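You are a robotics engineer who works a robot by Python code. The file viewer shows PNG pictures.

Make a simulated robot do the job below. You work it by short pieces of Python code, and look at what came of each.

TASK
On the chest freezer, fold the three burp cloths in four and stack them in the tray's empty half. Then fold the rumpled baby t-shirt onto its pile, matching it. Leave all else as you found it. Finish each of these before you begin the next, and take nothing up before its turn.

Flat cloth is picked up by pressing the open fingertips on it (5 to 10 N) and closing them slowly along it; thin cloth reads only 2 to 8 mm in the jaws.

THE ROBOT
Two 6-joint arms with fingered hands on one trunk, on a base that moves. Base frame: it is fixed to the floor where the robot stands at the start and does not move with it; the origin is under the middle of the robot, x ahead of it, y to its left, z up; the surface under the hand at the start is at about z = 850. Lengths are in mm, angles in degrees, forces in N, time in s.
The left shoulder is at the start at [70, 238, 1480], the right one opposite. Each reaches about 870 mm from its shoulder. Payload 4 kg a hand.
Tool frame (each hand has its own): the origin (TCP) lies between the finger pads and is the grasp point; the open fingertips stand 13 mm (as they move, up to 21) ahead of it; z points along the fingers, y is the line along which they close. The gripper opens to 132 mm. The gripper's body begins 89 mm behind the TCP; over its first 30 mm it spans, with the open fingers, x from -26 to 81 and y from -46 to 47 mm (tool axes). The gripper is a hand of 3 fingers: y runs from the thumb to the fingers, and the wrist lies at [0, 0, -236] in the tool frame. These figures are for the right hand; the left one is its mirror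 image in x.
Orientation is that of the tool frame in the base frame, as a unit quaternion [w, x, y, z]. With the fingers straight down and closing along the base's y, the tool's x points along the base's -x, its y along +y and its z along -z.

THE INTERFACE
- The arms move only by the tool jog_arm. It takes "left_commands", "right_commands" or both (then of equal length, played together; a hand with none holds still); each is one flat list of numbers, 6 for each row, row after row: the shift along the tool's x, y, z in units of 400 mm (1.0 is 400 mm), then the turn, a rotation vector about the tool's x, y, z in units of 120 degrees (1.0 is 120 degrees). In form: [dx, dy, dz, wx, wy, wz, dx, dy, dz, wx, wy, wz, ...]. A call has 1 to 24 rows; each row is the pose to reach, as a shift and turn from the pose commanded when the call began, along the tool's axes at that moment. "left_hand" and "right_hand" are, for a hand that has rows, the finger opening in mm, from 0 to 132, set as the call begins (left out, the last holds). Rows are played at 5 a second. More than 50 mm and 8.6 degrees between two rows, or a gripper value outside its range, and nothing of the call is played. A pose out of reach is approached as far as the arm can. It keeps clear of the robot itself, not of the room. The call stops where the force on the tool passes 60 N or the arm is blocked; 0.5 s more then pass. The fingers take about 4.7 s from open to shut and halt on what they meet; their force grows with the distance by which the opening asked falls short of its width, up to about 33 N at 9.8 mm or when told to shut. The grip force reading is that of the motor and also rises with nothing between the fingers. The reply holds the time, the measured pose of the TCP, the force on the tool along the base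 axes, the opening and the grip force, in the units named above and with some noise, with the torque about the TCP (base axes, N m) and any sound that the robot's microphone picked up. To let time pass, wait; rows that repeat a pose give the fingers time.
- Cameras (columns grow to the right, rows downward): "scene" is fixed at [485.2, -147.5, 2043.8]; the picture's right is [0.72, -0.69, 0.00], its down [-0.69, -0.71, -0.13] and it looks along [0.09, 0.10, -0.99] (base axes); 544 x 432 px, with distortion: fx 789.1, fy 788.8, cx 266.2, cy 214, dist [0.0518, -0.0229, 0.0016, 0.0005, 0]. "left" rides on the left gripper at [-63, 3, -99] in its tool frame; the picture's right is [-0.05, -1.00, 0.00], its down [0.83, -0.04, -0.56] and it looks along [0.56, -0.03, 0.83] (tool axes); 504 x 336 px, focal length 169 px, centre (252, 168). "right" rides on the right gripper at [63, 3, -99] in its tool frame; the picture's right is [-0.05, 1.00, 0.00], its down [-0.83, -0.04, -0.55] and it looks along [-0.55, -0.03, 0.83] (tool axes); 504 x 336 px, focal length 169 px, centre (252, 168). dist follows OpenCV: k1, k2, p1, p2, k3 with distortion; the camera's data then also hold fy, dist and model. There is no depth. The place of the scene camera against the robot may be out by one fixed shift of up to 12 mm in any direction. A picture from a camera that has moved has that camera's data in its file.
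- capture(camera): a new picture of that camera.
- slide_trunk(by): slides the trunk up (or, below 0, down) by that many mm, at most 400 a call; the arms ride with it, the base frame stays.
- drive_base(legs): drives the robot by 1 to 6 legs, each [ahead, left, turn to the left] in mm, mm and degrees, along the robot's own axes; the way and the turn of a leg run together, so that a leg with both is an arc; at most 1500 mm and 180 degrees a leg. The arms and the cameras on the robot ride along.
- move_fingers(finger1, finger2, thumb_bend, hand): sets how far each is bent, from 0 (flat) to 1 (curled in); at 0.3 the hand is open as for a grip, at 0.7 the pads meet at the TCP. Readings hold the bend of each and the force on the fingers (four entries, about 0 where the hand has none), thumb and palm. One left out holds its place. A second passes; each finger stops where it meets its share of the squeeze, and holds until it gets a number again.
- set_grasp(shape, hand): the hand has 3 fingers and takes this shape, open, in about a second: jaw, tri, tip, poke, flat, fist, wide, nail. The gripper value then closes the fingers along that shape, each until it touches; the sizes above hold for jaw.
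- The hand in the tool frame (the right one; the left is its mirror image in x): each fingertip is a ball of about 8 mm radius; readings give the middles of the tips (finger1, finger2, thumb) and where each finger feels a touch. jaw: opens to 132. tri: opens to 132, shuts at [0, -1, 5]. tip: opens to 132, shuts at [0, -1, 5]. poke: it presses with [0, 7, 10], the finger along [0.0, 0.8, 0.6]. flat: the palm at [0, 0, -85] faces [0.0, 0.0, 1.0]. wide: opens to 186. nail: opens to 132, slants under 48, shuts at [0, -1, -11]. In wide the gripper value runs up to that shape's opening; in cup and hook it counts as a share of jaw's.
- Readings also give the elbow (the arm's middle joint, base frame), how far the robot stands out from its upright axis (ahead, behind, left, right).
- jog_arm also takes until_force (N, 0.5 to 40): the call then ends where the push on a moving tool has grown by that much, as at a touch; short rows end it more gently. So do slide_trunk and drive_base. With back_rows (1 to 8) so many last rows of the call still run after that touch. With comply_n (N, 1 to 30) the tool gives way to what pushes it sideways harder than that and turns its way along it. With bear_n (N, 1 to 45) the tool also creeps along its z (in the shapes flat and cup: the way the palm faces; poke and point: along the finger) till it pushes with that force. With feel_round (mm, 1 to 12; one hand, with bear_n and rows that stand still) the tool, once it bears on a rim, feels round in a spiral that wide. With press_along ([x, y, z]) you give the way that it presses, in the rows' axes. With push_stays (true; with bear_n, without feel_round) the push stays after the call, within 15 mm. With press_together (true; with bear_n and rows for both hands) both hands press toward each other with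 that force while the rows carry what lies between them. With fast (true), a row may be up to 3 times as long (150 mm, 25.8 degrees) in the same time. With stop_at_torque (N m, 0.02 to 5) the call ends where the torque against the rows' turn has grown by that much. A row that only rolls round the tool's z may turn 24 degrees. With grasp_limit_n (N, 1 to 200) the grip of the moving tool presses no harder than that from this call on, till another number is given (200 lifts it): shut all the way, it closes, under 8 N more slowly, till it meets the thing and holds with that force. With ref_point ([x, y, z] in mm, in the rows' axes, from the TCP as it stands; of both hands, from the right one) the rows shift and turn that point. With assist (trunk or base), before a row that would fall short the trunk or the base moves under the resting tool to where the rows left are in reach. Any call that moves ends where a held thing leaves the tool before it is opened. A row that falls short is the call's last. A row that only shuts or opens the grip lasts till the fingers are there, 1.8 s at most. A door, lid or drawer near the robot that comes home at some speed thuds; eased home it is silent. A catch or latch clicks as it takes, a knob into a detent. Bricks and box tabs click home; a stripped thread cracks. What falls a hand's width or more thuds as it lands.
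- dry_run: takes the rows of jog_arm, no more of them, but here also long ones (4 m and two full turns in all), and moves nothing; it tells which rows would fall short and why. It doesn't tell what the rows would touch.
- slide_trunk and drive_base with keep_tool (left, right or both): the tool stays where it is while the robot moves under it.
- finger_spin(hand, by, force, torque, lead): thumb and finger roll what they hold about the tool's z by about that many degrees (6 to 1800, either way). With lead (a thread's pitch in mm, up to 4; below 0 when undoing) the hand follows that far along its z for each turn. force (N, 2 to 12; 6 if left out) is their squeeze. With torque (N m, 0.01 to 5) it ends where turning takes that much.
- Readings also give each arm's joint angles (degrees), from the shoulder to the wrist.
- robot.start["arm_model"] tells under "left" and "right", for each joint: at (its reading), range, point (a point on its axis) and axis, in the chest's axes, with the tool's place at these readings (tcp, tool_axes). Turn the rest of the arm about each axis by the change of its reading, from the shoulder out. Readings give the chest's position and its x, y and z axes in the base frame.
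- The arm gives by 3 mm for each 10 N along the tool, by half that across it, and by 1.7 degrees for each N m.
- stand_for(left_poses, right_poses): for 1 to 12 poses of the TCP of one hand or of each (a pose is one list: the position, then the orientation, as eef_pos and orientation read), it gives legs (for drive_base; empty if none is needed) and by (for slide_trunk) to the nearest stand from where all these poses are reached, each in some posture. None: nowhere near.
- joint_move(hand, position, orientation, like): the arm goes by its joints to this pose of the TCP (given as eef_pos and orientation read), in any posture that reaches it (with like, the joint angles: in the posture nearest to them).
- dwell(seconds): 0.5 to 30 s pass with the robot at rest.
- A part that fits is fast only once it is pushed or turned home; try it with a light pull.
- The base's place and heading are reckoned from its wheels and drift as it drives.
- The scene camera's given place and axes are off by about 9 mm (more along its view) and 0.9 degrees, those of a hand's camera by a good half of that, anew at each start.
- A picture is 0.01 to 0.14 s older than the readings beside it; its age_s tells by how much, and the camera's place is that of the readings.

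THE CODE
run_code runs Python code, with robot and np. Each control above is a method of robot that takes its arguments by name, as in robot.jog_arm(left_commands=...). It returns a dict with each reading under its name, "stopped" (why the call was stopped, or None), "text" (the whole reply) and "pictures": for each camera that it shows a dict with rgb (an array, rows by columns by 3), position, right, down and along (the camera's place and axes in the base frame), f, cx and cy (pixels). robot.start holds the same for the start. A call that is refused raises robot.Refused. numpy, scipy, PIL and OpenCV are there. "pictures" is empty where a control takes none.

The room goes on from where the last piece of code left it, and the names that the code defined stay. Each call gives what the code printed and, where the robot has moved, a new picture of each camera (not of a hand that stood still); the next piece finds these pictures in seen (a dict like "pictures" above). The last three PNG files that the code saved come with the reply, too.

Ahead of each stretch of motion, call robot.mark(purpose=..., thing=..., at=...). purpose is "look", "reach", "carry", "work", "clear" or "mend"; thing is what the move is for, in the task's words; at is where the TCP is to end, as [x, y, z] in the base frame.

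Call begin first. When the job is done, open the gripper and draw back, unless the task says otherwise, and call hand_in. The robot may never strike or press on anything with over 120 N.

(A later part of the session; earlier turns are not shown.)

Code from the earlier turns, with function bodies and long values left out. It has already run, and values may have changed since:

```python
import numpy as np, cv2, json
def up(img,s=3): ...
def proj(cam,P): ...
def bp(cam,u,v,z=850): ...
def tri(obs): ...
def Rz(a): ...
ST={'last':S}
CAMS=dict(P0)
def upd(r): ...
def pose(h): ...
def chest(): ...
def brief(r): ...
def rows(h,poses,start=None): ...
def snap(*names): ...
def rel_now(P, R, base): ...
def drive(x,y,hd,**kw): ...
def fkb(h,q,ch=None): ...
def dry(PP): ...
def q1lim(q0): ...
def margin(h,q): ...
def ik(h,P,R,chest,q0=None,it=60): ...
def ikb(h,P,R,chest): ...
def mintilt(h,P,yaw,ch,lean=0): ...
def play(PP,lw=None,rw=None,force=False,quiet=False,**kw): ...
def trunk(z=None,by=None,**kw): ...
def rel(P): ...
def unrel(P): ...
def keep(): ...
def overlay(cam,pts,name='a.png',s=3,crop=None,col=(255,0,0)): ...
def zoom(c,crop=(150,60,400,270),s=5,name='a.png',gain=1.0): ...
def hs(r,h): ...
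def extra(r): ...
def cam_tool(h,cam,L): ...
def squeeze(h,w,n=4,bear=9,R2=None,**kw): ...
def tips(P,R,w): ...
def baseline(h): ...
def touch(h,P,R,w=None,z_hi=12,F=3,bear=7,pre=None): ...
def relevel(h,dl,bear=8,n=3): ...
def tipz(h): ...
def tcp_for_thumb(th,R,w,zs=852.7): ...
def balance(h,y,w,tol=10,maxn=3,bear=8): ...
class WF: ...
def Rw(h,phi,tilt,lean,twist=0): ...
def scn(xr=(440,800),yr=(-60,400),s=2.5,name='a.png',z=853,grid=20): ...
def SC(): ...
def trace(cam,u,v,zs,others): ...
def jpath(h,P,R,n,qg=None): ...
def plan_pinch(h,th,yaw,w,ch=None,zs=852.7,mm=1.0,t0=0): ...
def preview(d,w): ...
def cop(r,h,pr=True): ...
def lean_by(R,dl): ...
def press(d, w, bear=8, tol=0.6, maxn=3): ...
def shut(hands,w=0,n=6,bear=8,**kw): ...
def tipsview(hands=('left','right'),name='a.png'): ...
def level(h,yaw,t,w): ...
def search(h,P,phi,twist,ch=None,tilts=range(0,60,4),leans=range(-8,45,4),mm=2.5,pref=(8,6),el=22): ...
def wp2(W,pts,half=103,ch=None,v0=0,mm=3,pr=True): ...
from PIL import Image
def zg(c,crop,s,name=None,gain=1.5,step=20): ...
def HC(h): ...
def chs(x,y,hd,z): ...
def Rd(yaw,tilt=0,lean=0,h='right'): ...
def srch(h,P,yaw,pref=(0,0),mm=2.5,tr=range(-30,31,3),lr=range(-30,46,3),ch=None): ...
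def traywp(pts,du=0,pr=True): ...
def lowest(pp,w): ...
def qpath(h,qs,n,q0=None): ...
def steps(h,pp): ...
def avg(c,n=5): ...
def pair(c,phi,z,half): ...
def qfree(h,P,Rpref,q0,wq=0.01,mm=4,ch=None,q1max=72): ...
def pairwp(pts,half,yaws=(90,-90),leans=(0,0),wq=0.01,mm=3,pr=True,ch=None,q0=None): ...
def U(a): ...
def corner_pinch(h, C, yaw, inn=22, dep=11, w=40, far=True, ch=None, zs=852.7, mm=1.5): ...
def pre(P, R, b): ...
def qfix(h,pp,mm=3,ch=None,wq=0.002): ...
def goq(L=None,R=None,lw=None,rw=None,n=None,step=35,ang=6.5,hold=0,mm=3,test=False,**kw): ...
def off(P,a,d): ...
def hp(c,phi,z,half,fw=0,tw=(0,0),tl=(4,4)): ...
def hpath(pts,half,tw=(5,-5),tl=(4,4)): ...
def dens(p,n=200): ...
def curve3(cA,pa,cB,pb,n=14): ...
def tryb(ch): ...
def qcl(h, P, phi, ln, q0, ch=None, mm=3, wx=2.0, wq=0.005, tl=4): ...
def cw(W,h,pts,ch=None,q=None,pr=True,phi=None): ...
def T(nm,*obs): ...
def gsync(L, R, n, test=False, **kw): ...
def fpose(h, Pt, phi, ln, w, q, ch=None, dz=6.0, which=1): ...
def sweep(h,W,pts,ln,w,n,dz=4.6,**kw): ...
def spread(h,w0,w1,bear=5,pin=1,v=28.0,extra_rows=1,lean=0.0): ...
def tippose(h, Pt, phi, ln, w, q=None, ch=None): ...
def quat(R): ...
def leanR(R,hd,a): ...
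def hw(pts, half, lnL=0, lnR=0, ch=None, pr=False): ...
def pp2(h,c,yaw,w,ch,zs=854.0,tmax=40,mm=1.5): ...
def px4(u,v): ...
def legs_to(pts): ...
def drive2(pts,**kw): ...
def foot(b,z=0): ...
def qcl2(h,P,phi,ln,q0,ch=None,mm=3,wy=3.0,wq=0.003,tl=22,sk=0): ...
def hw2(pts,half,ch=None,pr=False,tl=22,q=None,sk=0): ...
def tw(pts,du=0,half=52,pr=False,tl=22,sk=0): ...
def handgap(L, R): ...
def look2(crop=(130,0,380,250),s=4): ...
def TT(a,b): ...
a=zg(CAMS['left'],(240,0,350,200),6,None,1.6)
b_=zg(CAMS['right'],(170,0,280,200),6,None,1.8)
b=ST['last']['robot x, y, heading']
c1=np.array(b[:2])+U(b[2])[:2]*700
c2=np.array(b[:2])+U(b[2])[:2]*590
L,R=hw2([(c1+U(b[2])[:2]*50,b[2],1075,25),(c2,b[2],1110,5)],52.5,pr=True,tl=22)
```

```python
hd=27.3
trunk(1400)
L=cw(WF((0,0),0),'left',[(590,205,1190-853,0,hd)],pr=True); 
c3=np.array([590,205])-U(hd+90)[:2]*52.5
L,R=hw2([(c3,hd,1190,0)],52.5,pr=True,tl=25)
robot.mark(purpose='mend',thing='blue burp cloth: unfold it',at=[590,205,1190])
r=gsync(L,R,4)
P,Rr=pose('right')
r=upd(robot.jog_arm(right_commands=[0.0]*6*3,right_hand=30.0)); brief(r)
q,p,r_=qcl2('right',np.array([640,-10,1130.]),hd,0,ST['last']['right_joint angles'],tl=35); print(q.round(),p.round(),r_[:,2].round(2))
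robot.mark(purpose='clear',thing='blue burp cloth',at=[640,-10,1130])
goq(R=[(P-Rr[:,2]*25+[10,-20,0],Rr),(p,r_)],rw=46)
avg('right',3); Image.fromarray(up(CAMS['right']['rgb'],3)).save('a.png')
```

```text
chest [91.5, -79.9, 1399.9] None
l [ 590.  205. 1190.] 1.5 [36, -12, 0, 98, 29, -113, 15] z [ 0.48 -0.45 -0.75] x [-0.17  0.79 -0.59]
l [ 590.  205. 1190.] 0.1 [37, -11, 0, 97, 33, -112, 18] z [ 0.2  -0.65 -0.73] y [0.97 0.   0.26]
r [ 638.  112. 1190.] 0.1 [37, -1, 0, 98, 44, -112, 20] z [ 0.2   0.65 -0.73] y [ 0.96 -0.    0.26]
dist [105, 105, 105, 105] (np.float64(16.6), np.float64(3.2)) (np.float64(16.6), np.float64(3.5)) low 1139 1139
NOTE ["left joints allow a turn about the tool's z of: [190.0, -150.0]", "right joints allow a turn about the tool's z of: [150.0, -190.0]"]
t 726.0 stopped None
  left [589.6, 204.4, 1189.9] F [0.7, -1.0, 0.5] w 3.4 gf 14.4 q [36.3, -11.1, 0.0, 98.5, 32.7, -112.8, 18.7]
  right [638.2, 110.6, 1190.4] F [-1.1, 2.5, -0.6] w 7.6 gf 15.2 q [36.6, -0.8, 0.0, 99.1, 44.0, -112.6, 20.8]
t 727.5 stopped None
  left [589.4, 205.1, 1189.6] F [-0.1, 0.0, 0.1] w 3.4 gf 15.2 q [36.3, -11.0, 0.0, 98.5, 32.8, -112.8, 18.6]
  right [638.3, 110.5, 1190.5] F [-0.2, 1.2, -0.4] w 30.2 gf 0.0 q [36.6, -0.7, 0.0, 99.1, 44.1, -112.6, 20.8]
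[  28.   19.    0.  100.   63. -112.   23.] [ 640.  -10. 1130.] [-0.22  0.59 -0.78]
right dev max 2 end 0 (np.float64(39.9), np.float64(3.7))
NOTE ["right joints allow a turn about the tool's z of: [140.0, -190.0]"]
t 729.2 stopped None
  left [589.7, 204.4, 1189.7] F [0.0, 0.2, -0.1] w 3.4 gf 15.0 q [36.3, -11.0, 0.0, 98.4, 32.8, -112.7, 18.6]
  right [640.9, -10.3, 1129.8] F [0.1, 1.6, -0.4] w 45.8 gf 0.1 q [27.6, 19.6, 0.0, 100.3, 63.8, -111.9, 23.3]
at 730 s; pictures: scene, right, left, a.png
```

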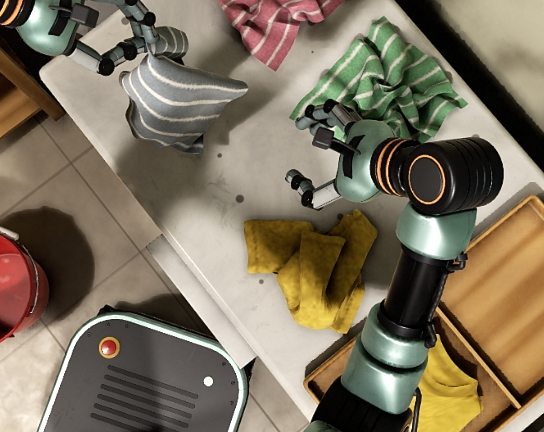

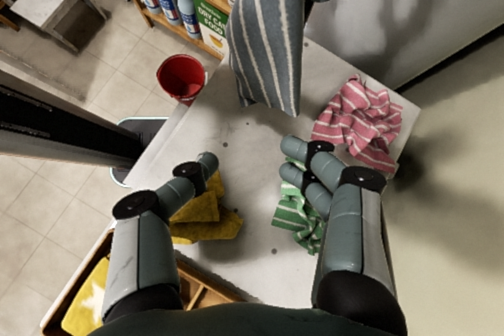

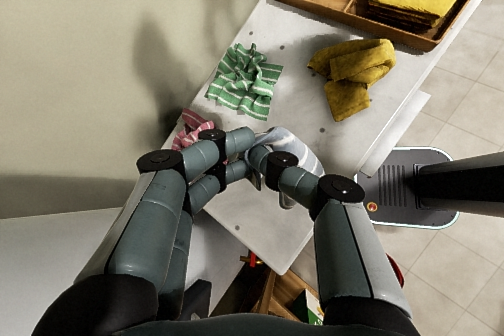

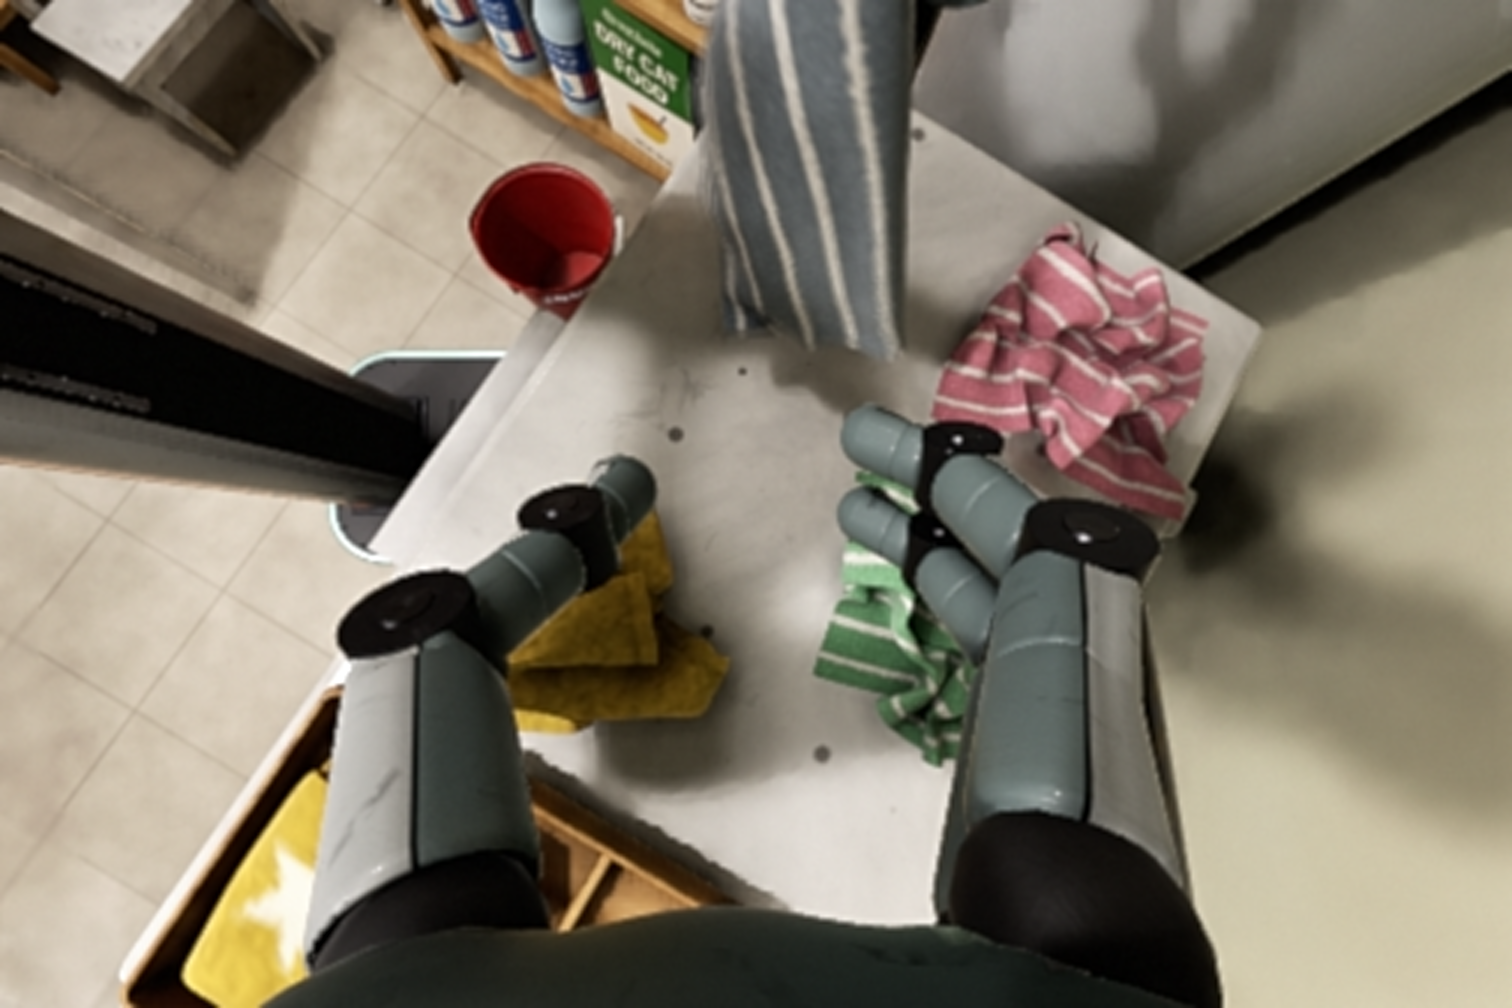

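```python
avg('scene',4);avg('right',4);avg('left',3)
print(tri([(SC(),248,88),(HC('right'),298,119)]),tri([(SC(),201,154),(HC('right'),242,112)]))
a=zg(CAMS['scene'],(100,10,270,170),6,None,1.4); b_=zg(CAMS['right'],(200,0,340,160),6,None,1.8)
Image.fromarray(np.hstack([a,b_])).save('a.png')
```

```text
(array([683.67279225, 128.47129512, 949.20815884]), [2.719633874146889, 2.719633874147012]) (array([574.36932152, 122.46372155, 874.45937678]), [2.2291499497210703, 2.2291499497209952])
at 731 s; pictures: a.png
```

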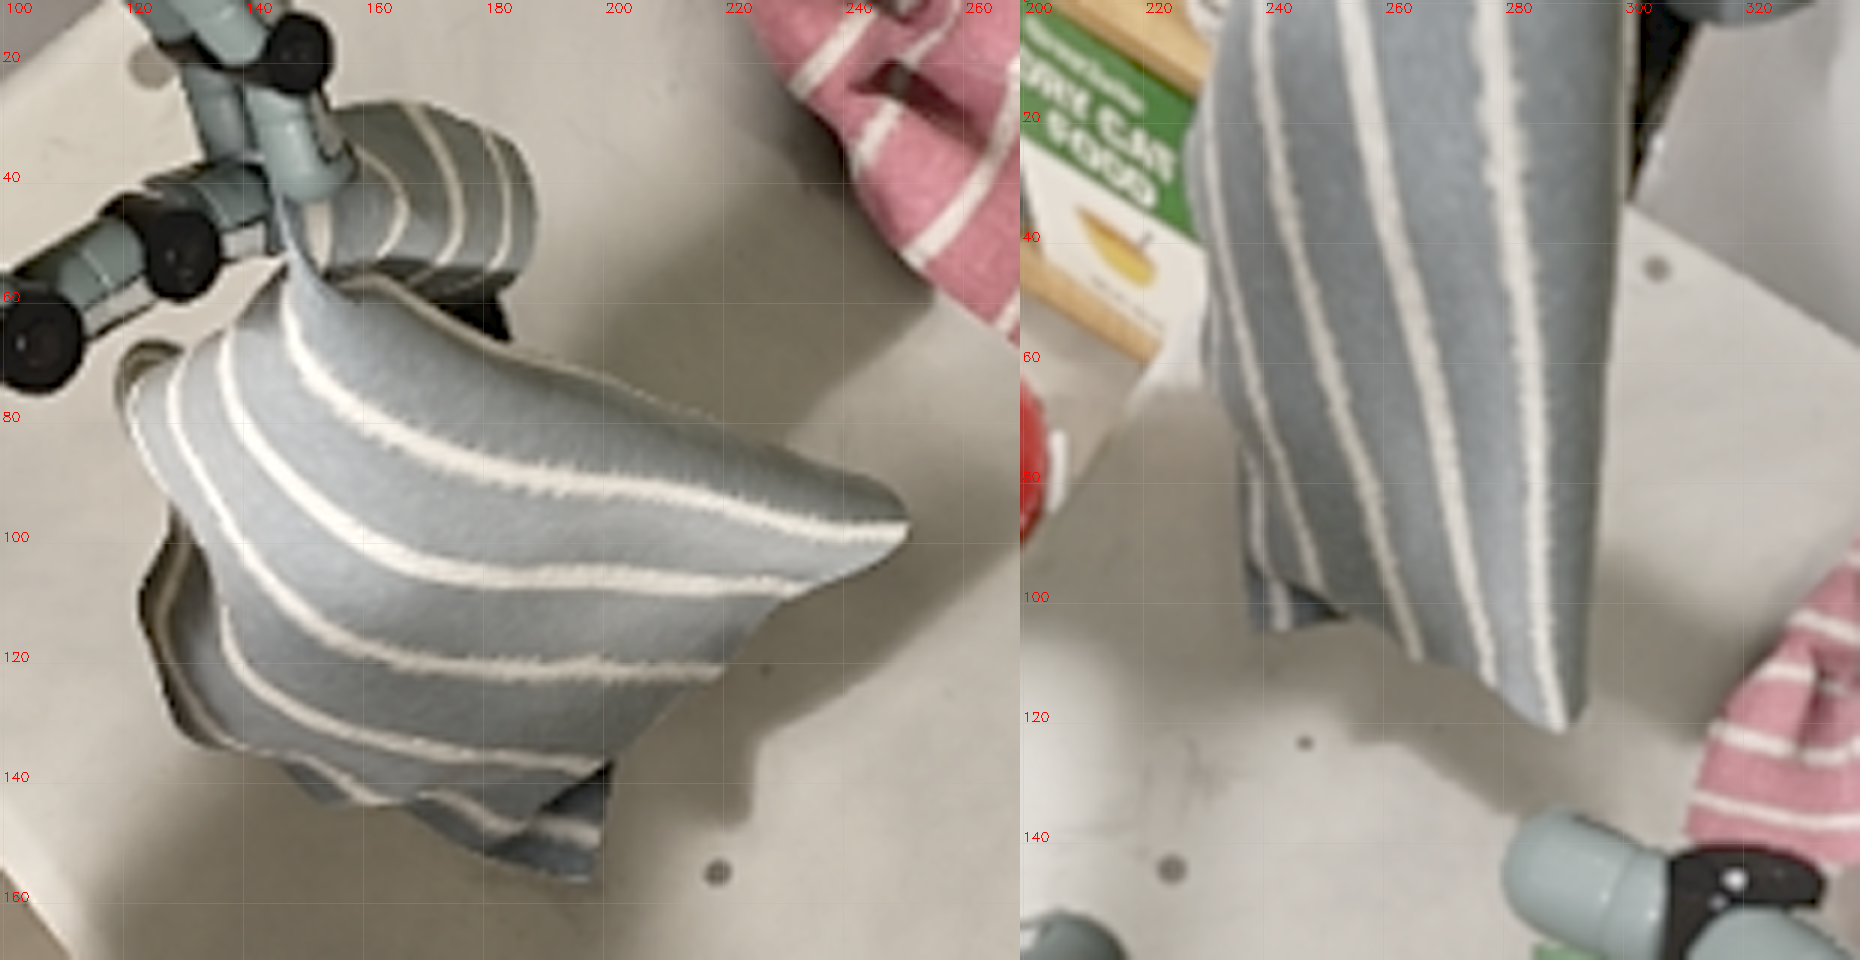

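```python
print(tri([(SC(),250,97),(HC('right'),289.5,121)]),tri([(SC(),199,156),(HC('right'),236.5,104.5)]))
q=np.array(ST['last']['left_joint angles']); Lp=[]
for x,y,z,phi,tl in [(585,185,1175,0,30),(585,185,1125,0,25),(560,245,1020,8,10),(525,315,915,20,4)]:
    q,p,r_=qcl2('left',np.array([x,y,z],float),phi,0,q,tl=tl); Lp.append((p,r_)); print(p.round(),q.round(),(Rz(-phi)@r_[:,2]).round(2),(Rz(-phi)@r_[:,1]).round(2))
PP=goq(L=Lp,test=True,step=25); print(len(PP['left']))
```

```text
(array([672.71867489, 115.09366294, 955.87086113]), [0.14200578169572778, 0.14200578169538988]) (array([566.10577299, 112.32819706, 921.88182072]), [2.233459702746625, 2.2334597027464875])
[ 585.  185. 1175.] [  38.   -8.    0.   88.   46. -112.  -10.] [ 0.35 -0.66 -0.66] [0.88 0.   0.47]
[ 585.  185. 1125.] [  36.  -11.    0.   86.   34. -112.  -12.] [ 0.31 -0.58 -0.76] [0.92 0.   0.38]
[ 560.  245. 1020.] [  37.  -12.    0.   71.   10. -112.   -9.] [ 0.01 -0.31 -0.95] [ 1.   -0.    0.01]
[525. 315. 915.] [ 30.  -8.   0.  66.  -3. -97.  -3.] [-0.   -0.07 -1.  ] [ 1. -0. -0.]
left dev max 3 end 0 (np.float64(31.0), np.float64(8.4))
19
at 731 s; pictures: none, as the robot has not moved
```

```python
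q=np.array(ST['last']['left_joint angles']); Lp=[]
for x,y,z,phi,tl in [(578,200,1140,0,28),(570,222,1085,2,20),(552,262,1005,10,10),(525,315,915,20,4)]:
    q,p,r_=qcl2('left',np.array([x,y,z],float),phi,0,q,tl=tl); Lp.append((p,r_))
robot.mark(purpose='mend',thing='blue burp cloth: lay it out',at=[525,315,915])
goq(L=Lp,step=25)
avg('scene',4);avg('right',4);avg('left',3)
scn((420,800),(-20,400),2.5,'a.png')
```

```text
left dev max 1 end 0 (np.float64(28.9), np.float64(7.7))
NOTE ["left joints allow a turn about the tool's z of: [160.0, -170.0]"]
t 735.1 stopped None
  left [525.4, 313.7, 913.9] F [0.1, -0.3, 0.0] w 3.4 gf 15.0 q [29.7, -8.1, 0.0, 67.6, -2.5, -97.6, -3.5]
  right [640.2, -9.7, 1129.7] F [-0.2, 1.1, -0.2] w 45.8 gf 0.1 q [27.5, 19.5, 0.0, 100.4, 63.6, -111.9, 23.3]
at 735 s; pictures: scene, left, a.png
```

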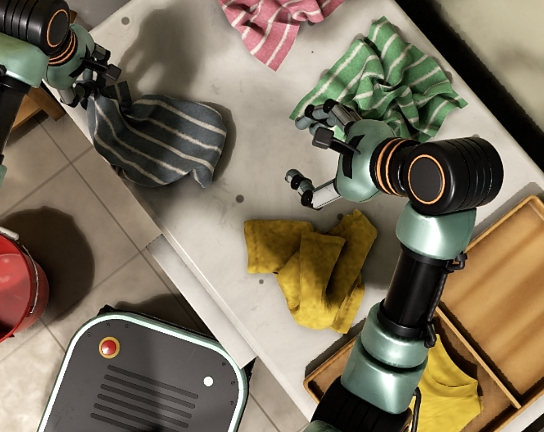

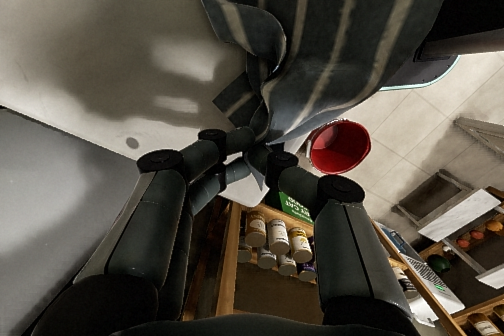

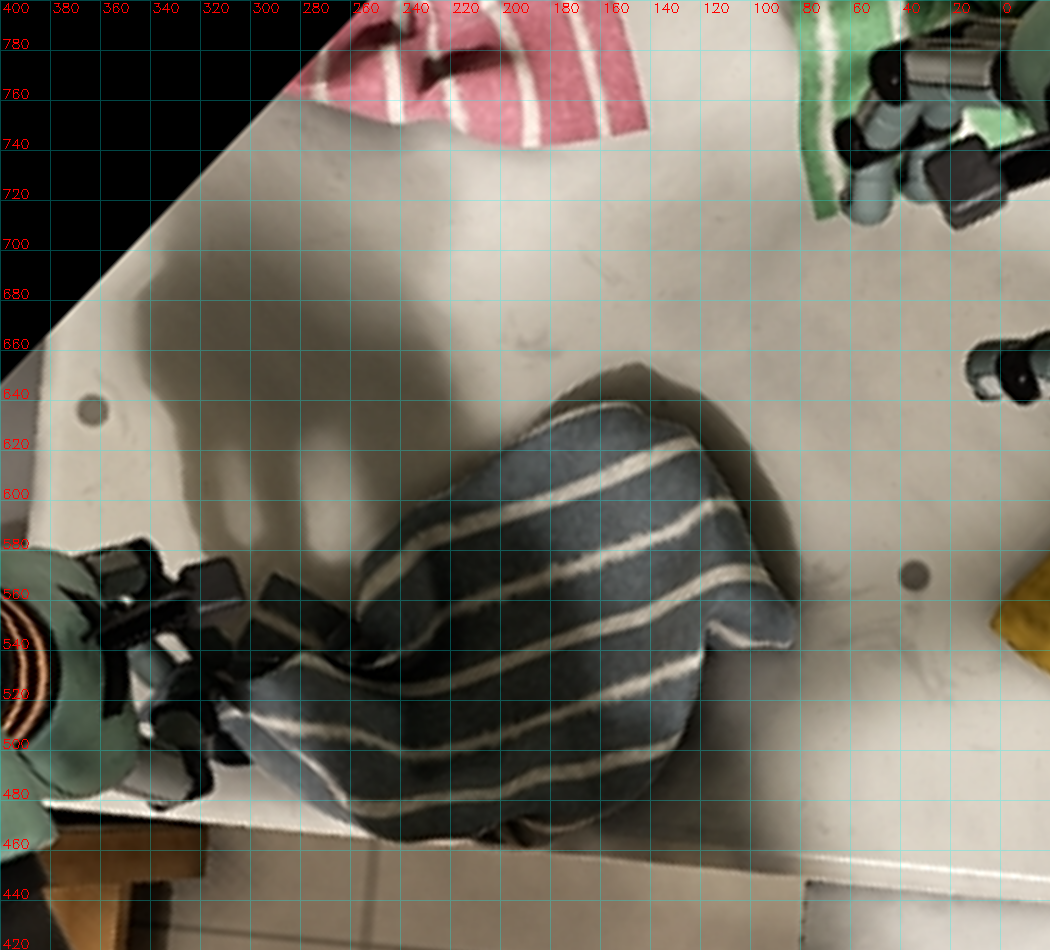

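```python
a=zg(CAMS['scene'],(80,70,240,200),6,None,1.6); b_=zg(CAMS['right'],(170,40,300,170),6,None,1.8)
Image.fromarray(np.hstack([a,b_])).save('a.png')
```

```text
at 735 s; pictures: a.png
```

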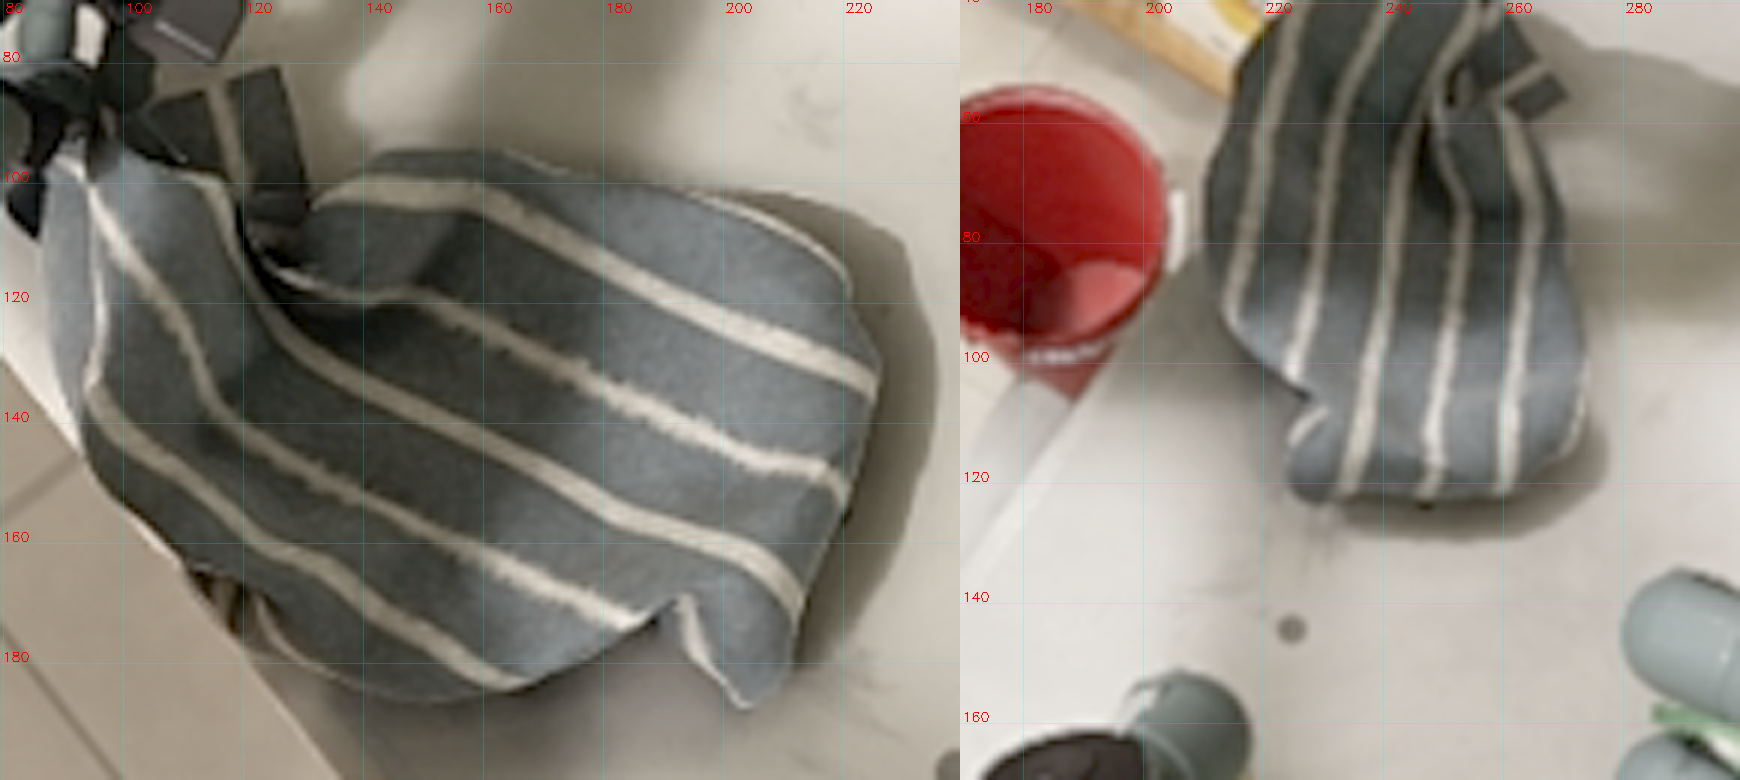

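```python
for nm,a,b in [('s5 end',(203,186),(224.5,113)),('s5 notch',(192,170),(230,107.5)),('s5 dive',(186,174),(225,103)),('s6 edge',(212,172),(234.5,121)),('s7 edge',(220,152),(248,122)),('s8',(225,133),(260,121)),('s4',(164,184),(214,92))]:
    p,e=tri([(SC(),*a),(HC('right'),*b)]); print(nm,p.round(),np.round(e,1))
print(HC('right')['position'])
```

```text
s5 end [544.  87. 901.] [9.4 9.4]
s5 notch [548. 113. 887.] [4.1 4.1]
s5 dive [537. 113. 897.] [4.3 4.3]
s6 edge [568.  93. 878.] [4.7 4.7]
s7 edge [597. 104. 883.] [3.1 3.1]
s8 [621. 117. 889.] [1.5 1.5]
s4 [503. 126. 892.] [4.7 4.7]
[ 638.6  -24.8 1245.7]
at 735 s; pictures: none, as the robot has not moved
```

```python
am=robot.start['arm_model']['right']; 
try: print([j['range'] for j in am['joints']])
except Exception as e: print(am)
ch=chest()
for P in [(650,100,965),(620,60,965),(600,130,965),(680,60,1000)]:
  for phi in (27,45,60):
    for tl in (55,70):
        q,p,r_=qcl2('right',np.array(P,float),phi,0,[30,10,0,80,60,-100,10],tl=tl)
        print(P,phi,tl,q.round().astype(int).tolist(),(Rz(-phi)@r_[:,2]).round(2),(Rz(-phi)@r_[:,1]).round(2),round(np.linalg.norm(p-P),1))
```

```text
{'at': [18.57, -4.72, 0.0, 88.06, -4.66, -106.51, -89.85], 'range': [[-66.0, 170.0], [-23.0, 147.0], [0.0, 0.0], [2.0, 144.0], [-164.0, 164.0], [-115.0, 115.0], [-172.0, 172.0]], 'point': [[65.9, -167.9, 0.6], [65.9, -237.7, 0.6], [96.7, -229.8, -90.1], [196.8, -211.3, -292.3], [302.1, -208.6, -291.7], [507.4, -208.0, -229.6], [507.7, -207.9, -284.6]], 'axis': [[0.0, -1.0, 0.0], [-0.947, 0.0, -0.3212], [0.0, 0.0, 0.0], [0.0265, -0.9966, -0.078], [0.9573, 0.0028, 0.2891], [0.003, -1.0, -0.0003], [0.0051, 0.0003, -1.0]], 'slides': [False, False, False, False, False, False, False], 'tcp': [508.6, -207.9, -466.0], 'tool_axes':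 [[-1.0, -0.0003, -0.0051], [-0.0003, 1.0, 0.0003], [0.0051, 0.0003, -1.0]]}
(650, 100, 965) 27 55 [33, 6, 0, 53, 59, -90, -5] [ 0.    0.82 -0.58] [ 1. -0.  0.] 0.0
(650, 100, 965) 27 70 [38, 8, 0, 34, 75, -89, -19] [ 0.    0.94 -0.35] [ 1.   -0.    0.01] 0.0
(650, 100, 965) 45 55 [48, 4, 0, 28, 52, -95, -28] [ 0.05  0.79 -0.61] [ 1.   -0.    0.09] 0.0
(650, 100, 965) 45 70 [45, 6, 0, 28, 64, -93, -42] [ 0.17  0.87 -0.47] [ 0.94 -0.    0.33] 0.1
(650, 100, 965) 60 55 [50, 2, 0, 28, 44, -97, -42] [ 0.17  0.7  -0.69] [ 0.97 -0.    0.24] 0.1
(650, 100, 965) 60 70 [48, 4, 0, 28, 55, -95, -54] [ 0.29  0.77 -0.58] [ 0.9  -0.    0.44] 0.2
(620, 60, 965) 27 55 [23, 9, 0, 68, 63, -93, 0] [-0.    0.82 -0.57] [ 1. -0. -0.] 0.0
(620, 60, 965) 27 70 [26, 11, 0, 53, 79, -92, -11] [-0.    0.94 -0.35] [ 1. -0. -0.] 0.0
(620, 60, 965) 45 55 [37, 7, 0, 46, 56, -104, -19] [ 0.    0.82 -0.58] [ 1. -0.  0.] 0.0
(620, 60, 965) 45 70 [43, 8, 0, 28, 67, -102, -34] [ 0.05  0.92 -0.39] [ 0.99 -0.    0.13] 0.0
(620, 60, 965) 60 55 [48, 4, 0, 28, 46, -106, -37] [ 0.05  0.79 -0.61] [ 1.   -0.    0.08] 0.0
(620, 60, 965) 60 70 [46, 6, 0, 28, 57, -104, -50] [ 0.17  0.84 -0.51] [ 0.95 -0.    0.31] 0.1
(600, 130, 965) 27 55 [26, 0, 0, 65, 55, -90, 1] [-0.    0.82 -0.57] [ 1. -0. -0.] 0.0
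(600, 130, 965) 27 70 [28, 3, 0, 52, 73, -88, -10] [-0.    0.94 -0.35] [ 1. -0. -0.] 0.0
(600, 130, 965) 45 55 [41, -1, 0, 40, 52, -98, -18] [ 0.01  0.82 -0.58] [ 1.   -0.    0.01] 0.0
(600, 130, 965) 45 70 [43, 2, 0, 28, 64, -95, -34] [ 0.07  0.91 -0.4 ] [ 0.98 -0.    0.17] 0.0
(600, 130, 965) 60 55 [49, -3, 0, 28, 44, -99, -36] [ 0.09  0.77 -0.63] [ 0.99 -0.    0.14] 0.0
(600, 130, 965) 60 70 [46, 0, 0, 28, 55, -97, -49] [ 0.21  0.83 -0.51] [ 0.93 -0.    0.37] 0.1
(680, 60, 1000) 27 55 [35, 11, 0, 55, 64, -95, -3] [ 0.    0.82 -0.58] [ 1. -0.  0.] 0.0
(680, 60, 1000) 27 70 [40, 13, 0, 36, 78, -95, -16] [ 0.    0.94 -0.35] [ 1.   -0.    0.01] 0.0
(680, 60, 1000) 45 55 [51, 8, 0, 28, 54, -101, -27] [ 0.04  0.8  -0.6 ] [ 1.   -0.    0.07] 0.0
(680, 60, 1000) 45 70 [48, 11, 0, 28, 66, -98, -41] [ 0.16  0.87 -0.46] [ 0.95 -0.    0.32] 0.1
(680, 60, 1000) 60 55 [54, 6, 0, 28, 46, -103, -42] [ 0.16  0.71 -0.69] [ 0.97 -0.    0.23] 0.1
(680, 60, 1000) 60 70 [51, 9, 0, 28, 57, -100, -53] [ 0.28  0.77 -0.57] [ 0.9  -0.    0.43] 0.2
at 735 s; pictures: none, as the robot has not moved
```

```python
q=np.array(ST['last']['left_joint angles']); Lp=[]
for x,y,z,phi,tl in [(545,280,1010,12,10),(555,262,1110,8,22)]:
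    q,p,r_=qcl2('left',np.array([x,y,z],float),phi,0,q,tl=tl); Lp.append((p,r_)); print(p.round(),q.round(),(Rz(-phi)@r_[:,2]).round(2),(Rz(-phi)@r_[:,1]).round(2))
q,p,r_=qcl2('right',np.array([650,20,970.]),27,0,ST['last']['right_joint angles'],tl=70); print(q.round(),p.round())
robot.mark(purpose='mend',thing='blue burp cloth: hang it to take the other hem',at=[555,262,1165])
goq(L=Lp,R=[(p,r_)],rw=56,step=28)
trunk(1455)
avg('scene',4);avg('right',4);avg('left',3)
a=zg(CAMS['scene'],(60,0,260,170),5,None,1.4); b_=zg(CAMS['right'],(160,0,350,170),5,None,1.8)
Image.fromarray(np.hstack([a,b_])).save('a.png'); print(pose('left')[0],pose('right')[0])
```

```text
[ 545.  280. 1010.] [  36.  -11.    0.   74.    1. -112.   -8.] [-0.   -0.18 -0.98] [ 1.  0. -0.]
[ 555.  262. 1110.] [  33.   -2.    0.   91.   35. -112.   -6.] [ 0.29 -0.5  -0.82] [0.94 0.   0.33]
[ 30.  16.   0.  46.  81. -95. -15.] [650.  20. 970.]
left dev max 3 end 0 (np.float64(28.7), np.float64(8.0))
NOTE ["left joints allow a turn about the tool's z of: [160.0, -170.0]", "right joints allow a turn about the tool's z of: [180.0, -150.0]"]
t 738.1 stopped None
  left [555.9, 261.4, 1110.1] F [0.3, -0.1, -0.2] w 3.4 gf 15.5 q [33.1, -2.1, 0.0, 92.1, 35.4, -112.7, -5.8]
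  right [649.7, 20.9, 969.2] F [0.0, 1.9, 0.0] w 55.3 gf 0.1 q [29.0, 15.6, 0.0, 48.2, 81.8, -95.3, -14.3]
chest [91.7, -80.5, 1454.9] None
[ 556.1  262.  1164.6] [ 650.1   21.5 1024. ]
at 741 s; pictures: scene, right, left, a.png
```

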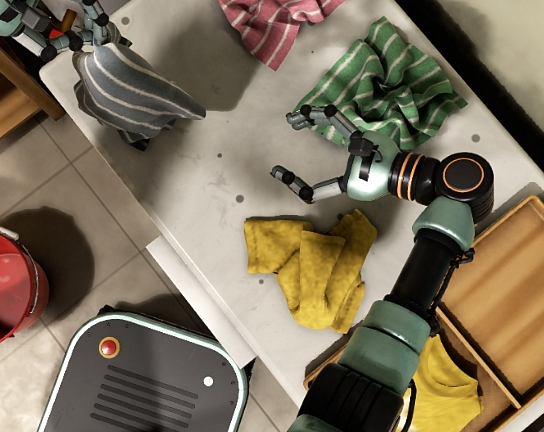

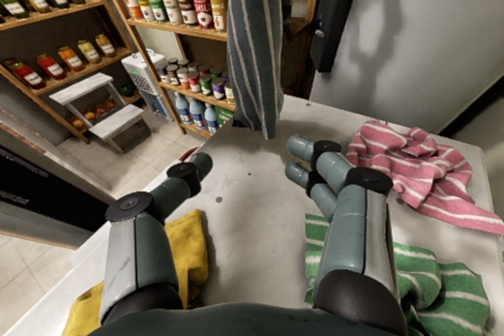

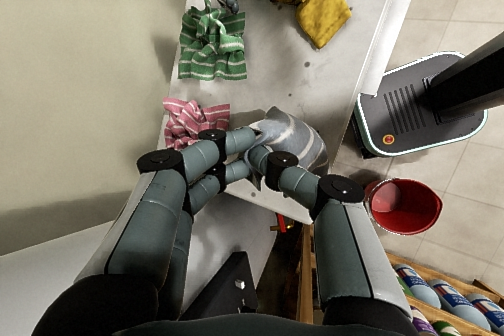

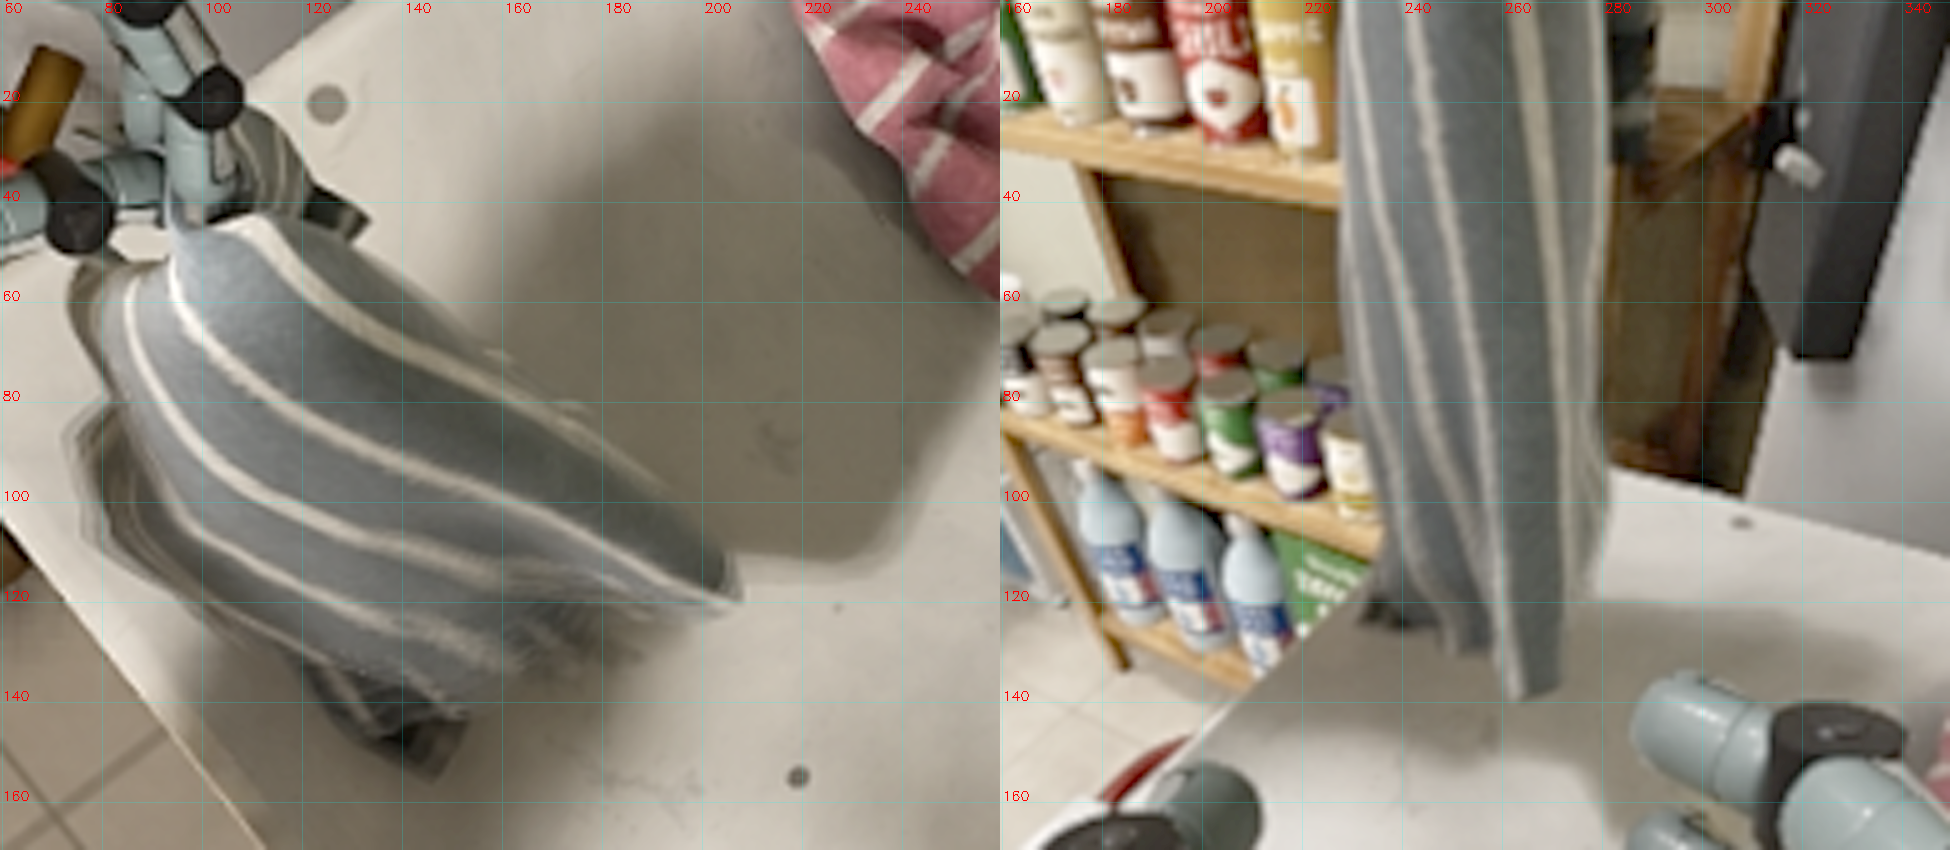

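```python
avg('scene',4);avg('right',4)
a=zg(CAMS['scene'],(120,60,220,160),9,None,1.4,10); b_=zg(CAMS['right'],(210,50,310,150),9,None,1.8,10)
Image.fromarray(np.hstack([a,b_])).save('a.png')
```

```text
at 744 s; pictures: a.png
```

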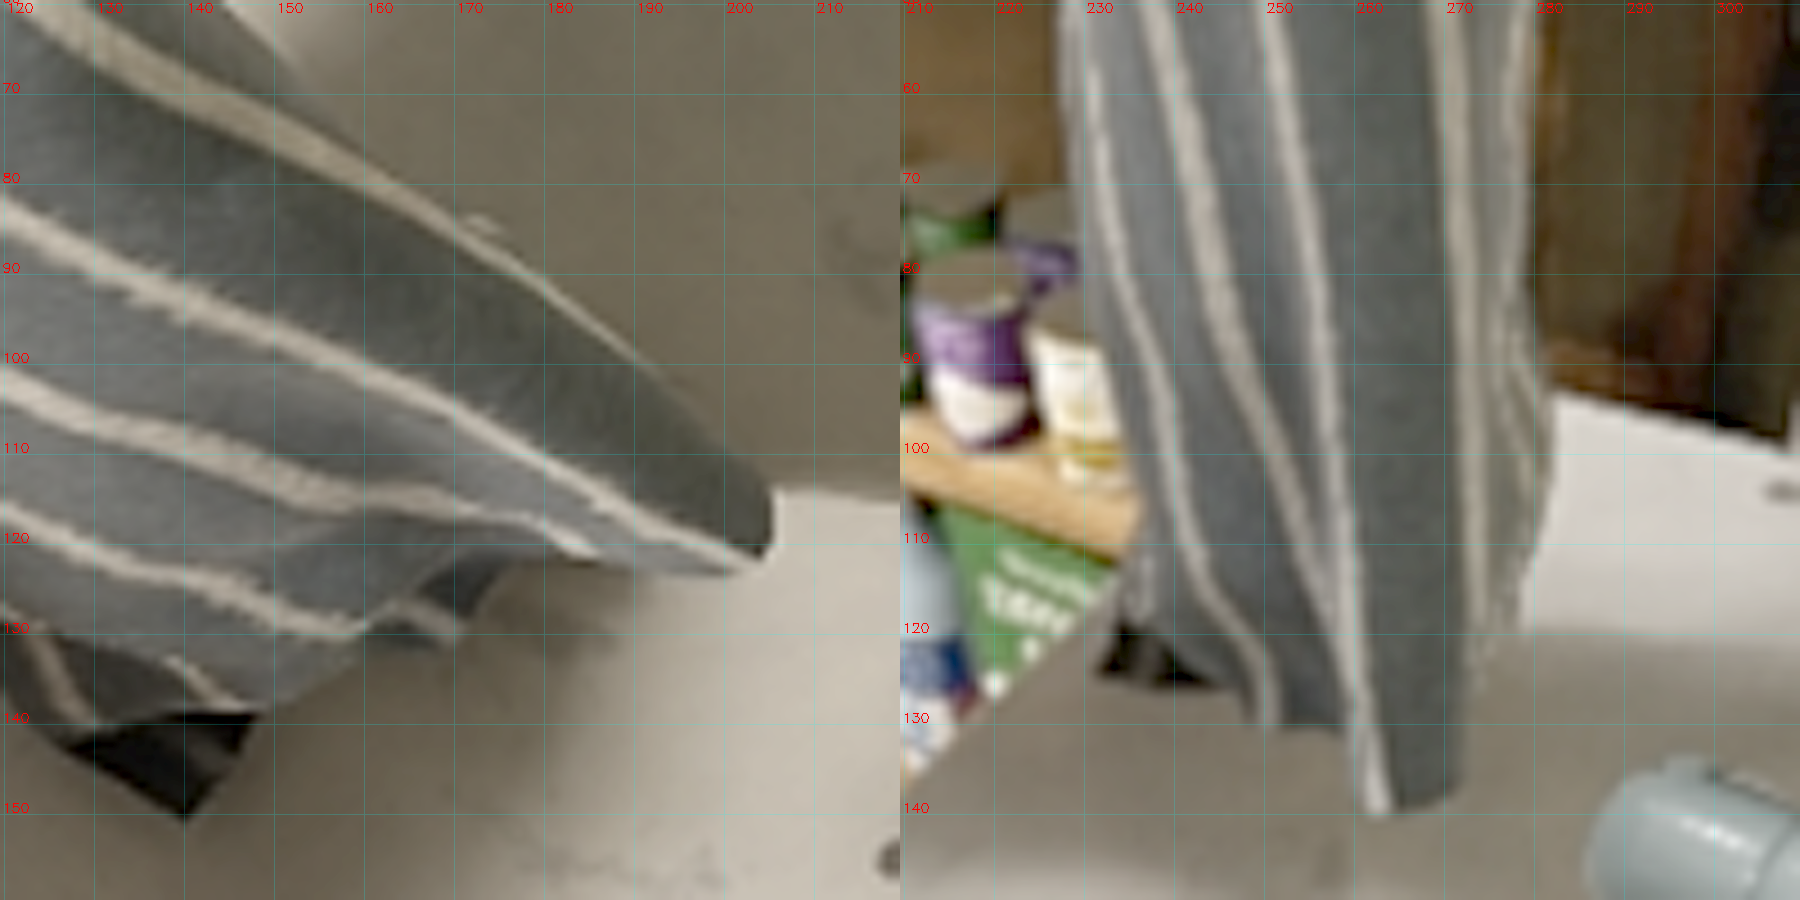

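```python
def match(c1,uv,c2,curve):
    cv_=np.array(curve,float); best=None
    for a,b in zip(cv_,cv_[1:]):
        for t in np.linspace(0,1,20):
            p,e=tri([(c1,*uv),(c2,*(a+(b-a)*t))])
            if best is None or e[0]<best[1]: best=(p,e[0])
    return best[0].round(),round(best[1],1)
print(tri([(SC(),203,122.5),(HC('right'),262.5,139.5)]),tri([(SC(),205,118),(HC('right'),267,139)]))
print(tri([(SC(),140,151),(HC('right'),231.5,124.5)]),tri([(SC(),170,131),(HC('right'),250.5,130)]))
for uv in [(190,117),(180,110.5),(160,101),(140,93)]:
    print(uv,[bp(SC(),*uv,z).round() for z in (940,970,1000,1030)])
for uv in [(262.5,139.5),(259,115),(256,85),(250,50)]:
    print(uv,[bp(HC('right'),*uv,z).round() for z in (930,960,990,1020)])
```

```text
(array([605.12116623, 144.63424649, 918.31187882]), [1.926947663660684, 1.926947663660866]) (array([611.84819326, 147.20702306, 919.63933435]), [2.0602629735712026, 2.0602629735710654])
(array([513.05013287, 188.76623266, 885.08414957]), [4.976685663157139, 4.976685663157203]) (array([564.99595414, 175.53311775, 898.88183258]), [4.244237436176021, 4.24423743617614])
(190, 117) [array([593., 157., 940.]), array([590., 149., 970.]), array([ 587.,  142., 1000.]), array([ 583.,  134., 1030.])]
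(180, 110.5) [array([589., 174., 940.]), array([586., 166., 970.]), array([ 583.,  158., 1000.]), array([ 580.,  149., 1030.])]
(160, 101) [array([578., 204., 940.]), array([575., 195., 970.]), array([ 572.,  186., 1000.]), array([ 570.,  177., 1030.])]
(140, 93) [array([566., 233., 940.]), array([563., 223., 970.]), array([ 561.,  213., 1000.]), array([ 558.,  203., 1030.])]
(262.5, 139.5) [array([611., 135., 930.]), array([623., 107., 960.]), array([635.,  79., 990.]), array([ 646.,   51., 1020.])]
(259, 115) [array([581., 189., 930.]), array([598., 152., 960.]), array([615., 115., 990.]), array([ 631.,   79., 1020.])]
(256, 85) [array([534., 280., 930.]), array([559., 228., 960.]), array([583., 177., 990.]), array([ 607.,  126., 1020.])]
(250, 50) [array([442., 444., 930.]), array([481., 366., 960.]), array([520., 289., 990.]), array([ 558.,  211., 1020.])]
at 744 s; pictures: none, as the robot has not moved
```

```python
G=np.array([593.6,166.5,937.])
for cz in (1455,1420,1400):
  ch=(chest()[0],chest()[1],cz,chest()[3])
  for phi in (30,40):
    q,p,r_=qcl2('right',G,phi,0,ST['last']['right_joint angles'],ch,tl=66); print(cz,phi,q.round().astype(int).tolist(),(Rz(-phi)@r_[:,2]).round(2),(Rz(-phi)@r_[:,1]).round(2),round(np.linalg.norm(p-G),1))
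```

```text
1455 30 [36, -2, 0, 28, 64, -74, -33] [ 0.09  0.88 -0.47] [ 0.98 -0.    0.18] 0.1
1455 40 [38, -3, 0, 28, 58, -76, -42] [ 0.18  0.82 -0.54] [ 0.95 -0.    0.32] 0.1
1420 30 [38, -1, 0, 28, 66, -81, -24] [ 0.01  0.91 -0.42] [ 1.   -0.    0.03] 0.0
1420 40 [40, -2, 0, 28, 60, -82, -35] [ 0.11  0.87 -0.49] [ 0.97 -0.    0.22] 0.1
1400 30 [36, -1, 0, 36, 66, -84, -17] [ 0.    0.91 -0.41] [ 1. -0.  0.] 0.0
1400 40 [42, -2, 0, 28, 61, -86, -31] [ 0.08  0.89 -0.46] [ 0.99 -0.    0.16] 0.0
at 744 s; pictures: none, as the robot has not moved
```

```python
q,p,RG=qcl2('right',G,33,0,ST['last']['right_joint angles'],tl=66); print(q.round(),RG.round(2))
robot.mark(purpose='reach',thing='blue burp cloth: middle of the other hem',at=[float(x) for x in G])
goq(R=[(G-RG[:,2]*90,RG),(G-RG[:,2]*38,RG)],rw=56)
avg('scene',3);avg('right',3)
a=zg(CAMS['scene'],(140,60,260,180),7,None,1.4,10); b_=zg(CAMS['right'],(190,80,310,200),7,None,1.8,10).copy()
for P in [G]+list(tips(G,RG,50)):
    u,v=proj(HC('right'),P); cv2.circle(b_,(int((u-190+.5)*7),int((v-80+.5)*7)),5,(255,0,0),-1)
Image.fromarray(np.hstack([a,b_])).save('a.png')
```

```text
[ 36.  -2.   0.  28.  62. -75. -36.] [[-0.44  0.82 -0.37]
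 [ 0.32  0.53  0.79]
 [ 0.84  0.23 -0.49]]
NOTE ["right joints allow a turn about the tool's z of: [200.0, -140.0]"]
t 745.3 stopped None
  left [555.6, 262.0, 1165.4] F [0.0, -0.1, 0.1] w 3.4 gf 15.4 q [33.1, -2.1, 0.0, 92.2, 35.4, -112.7, -5.7]
  right [606.7, 136.2, 956.1] F [0.2, 1.6, -0.4] w 55.3 gf 0.0 q [30.4, 1.1, 0.0, 42.8, 62.9, -80.8, -29.5]
at 745 s; pictures: scene, right, a.png
```

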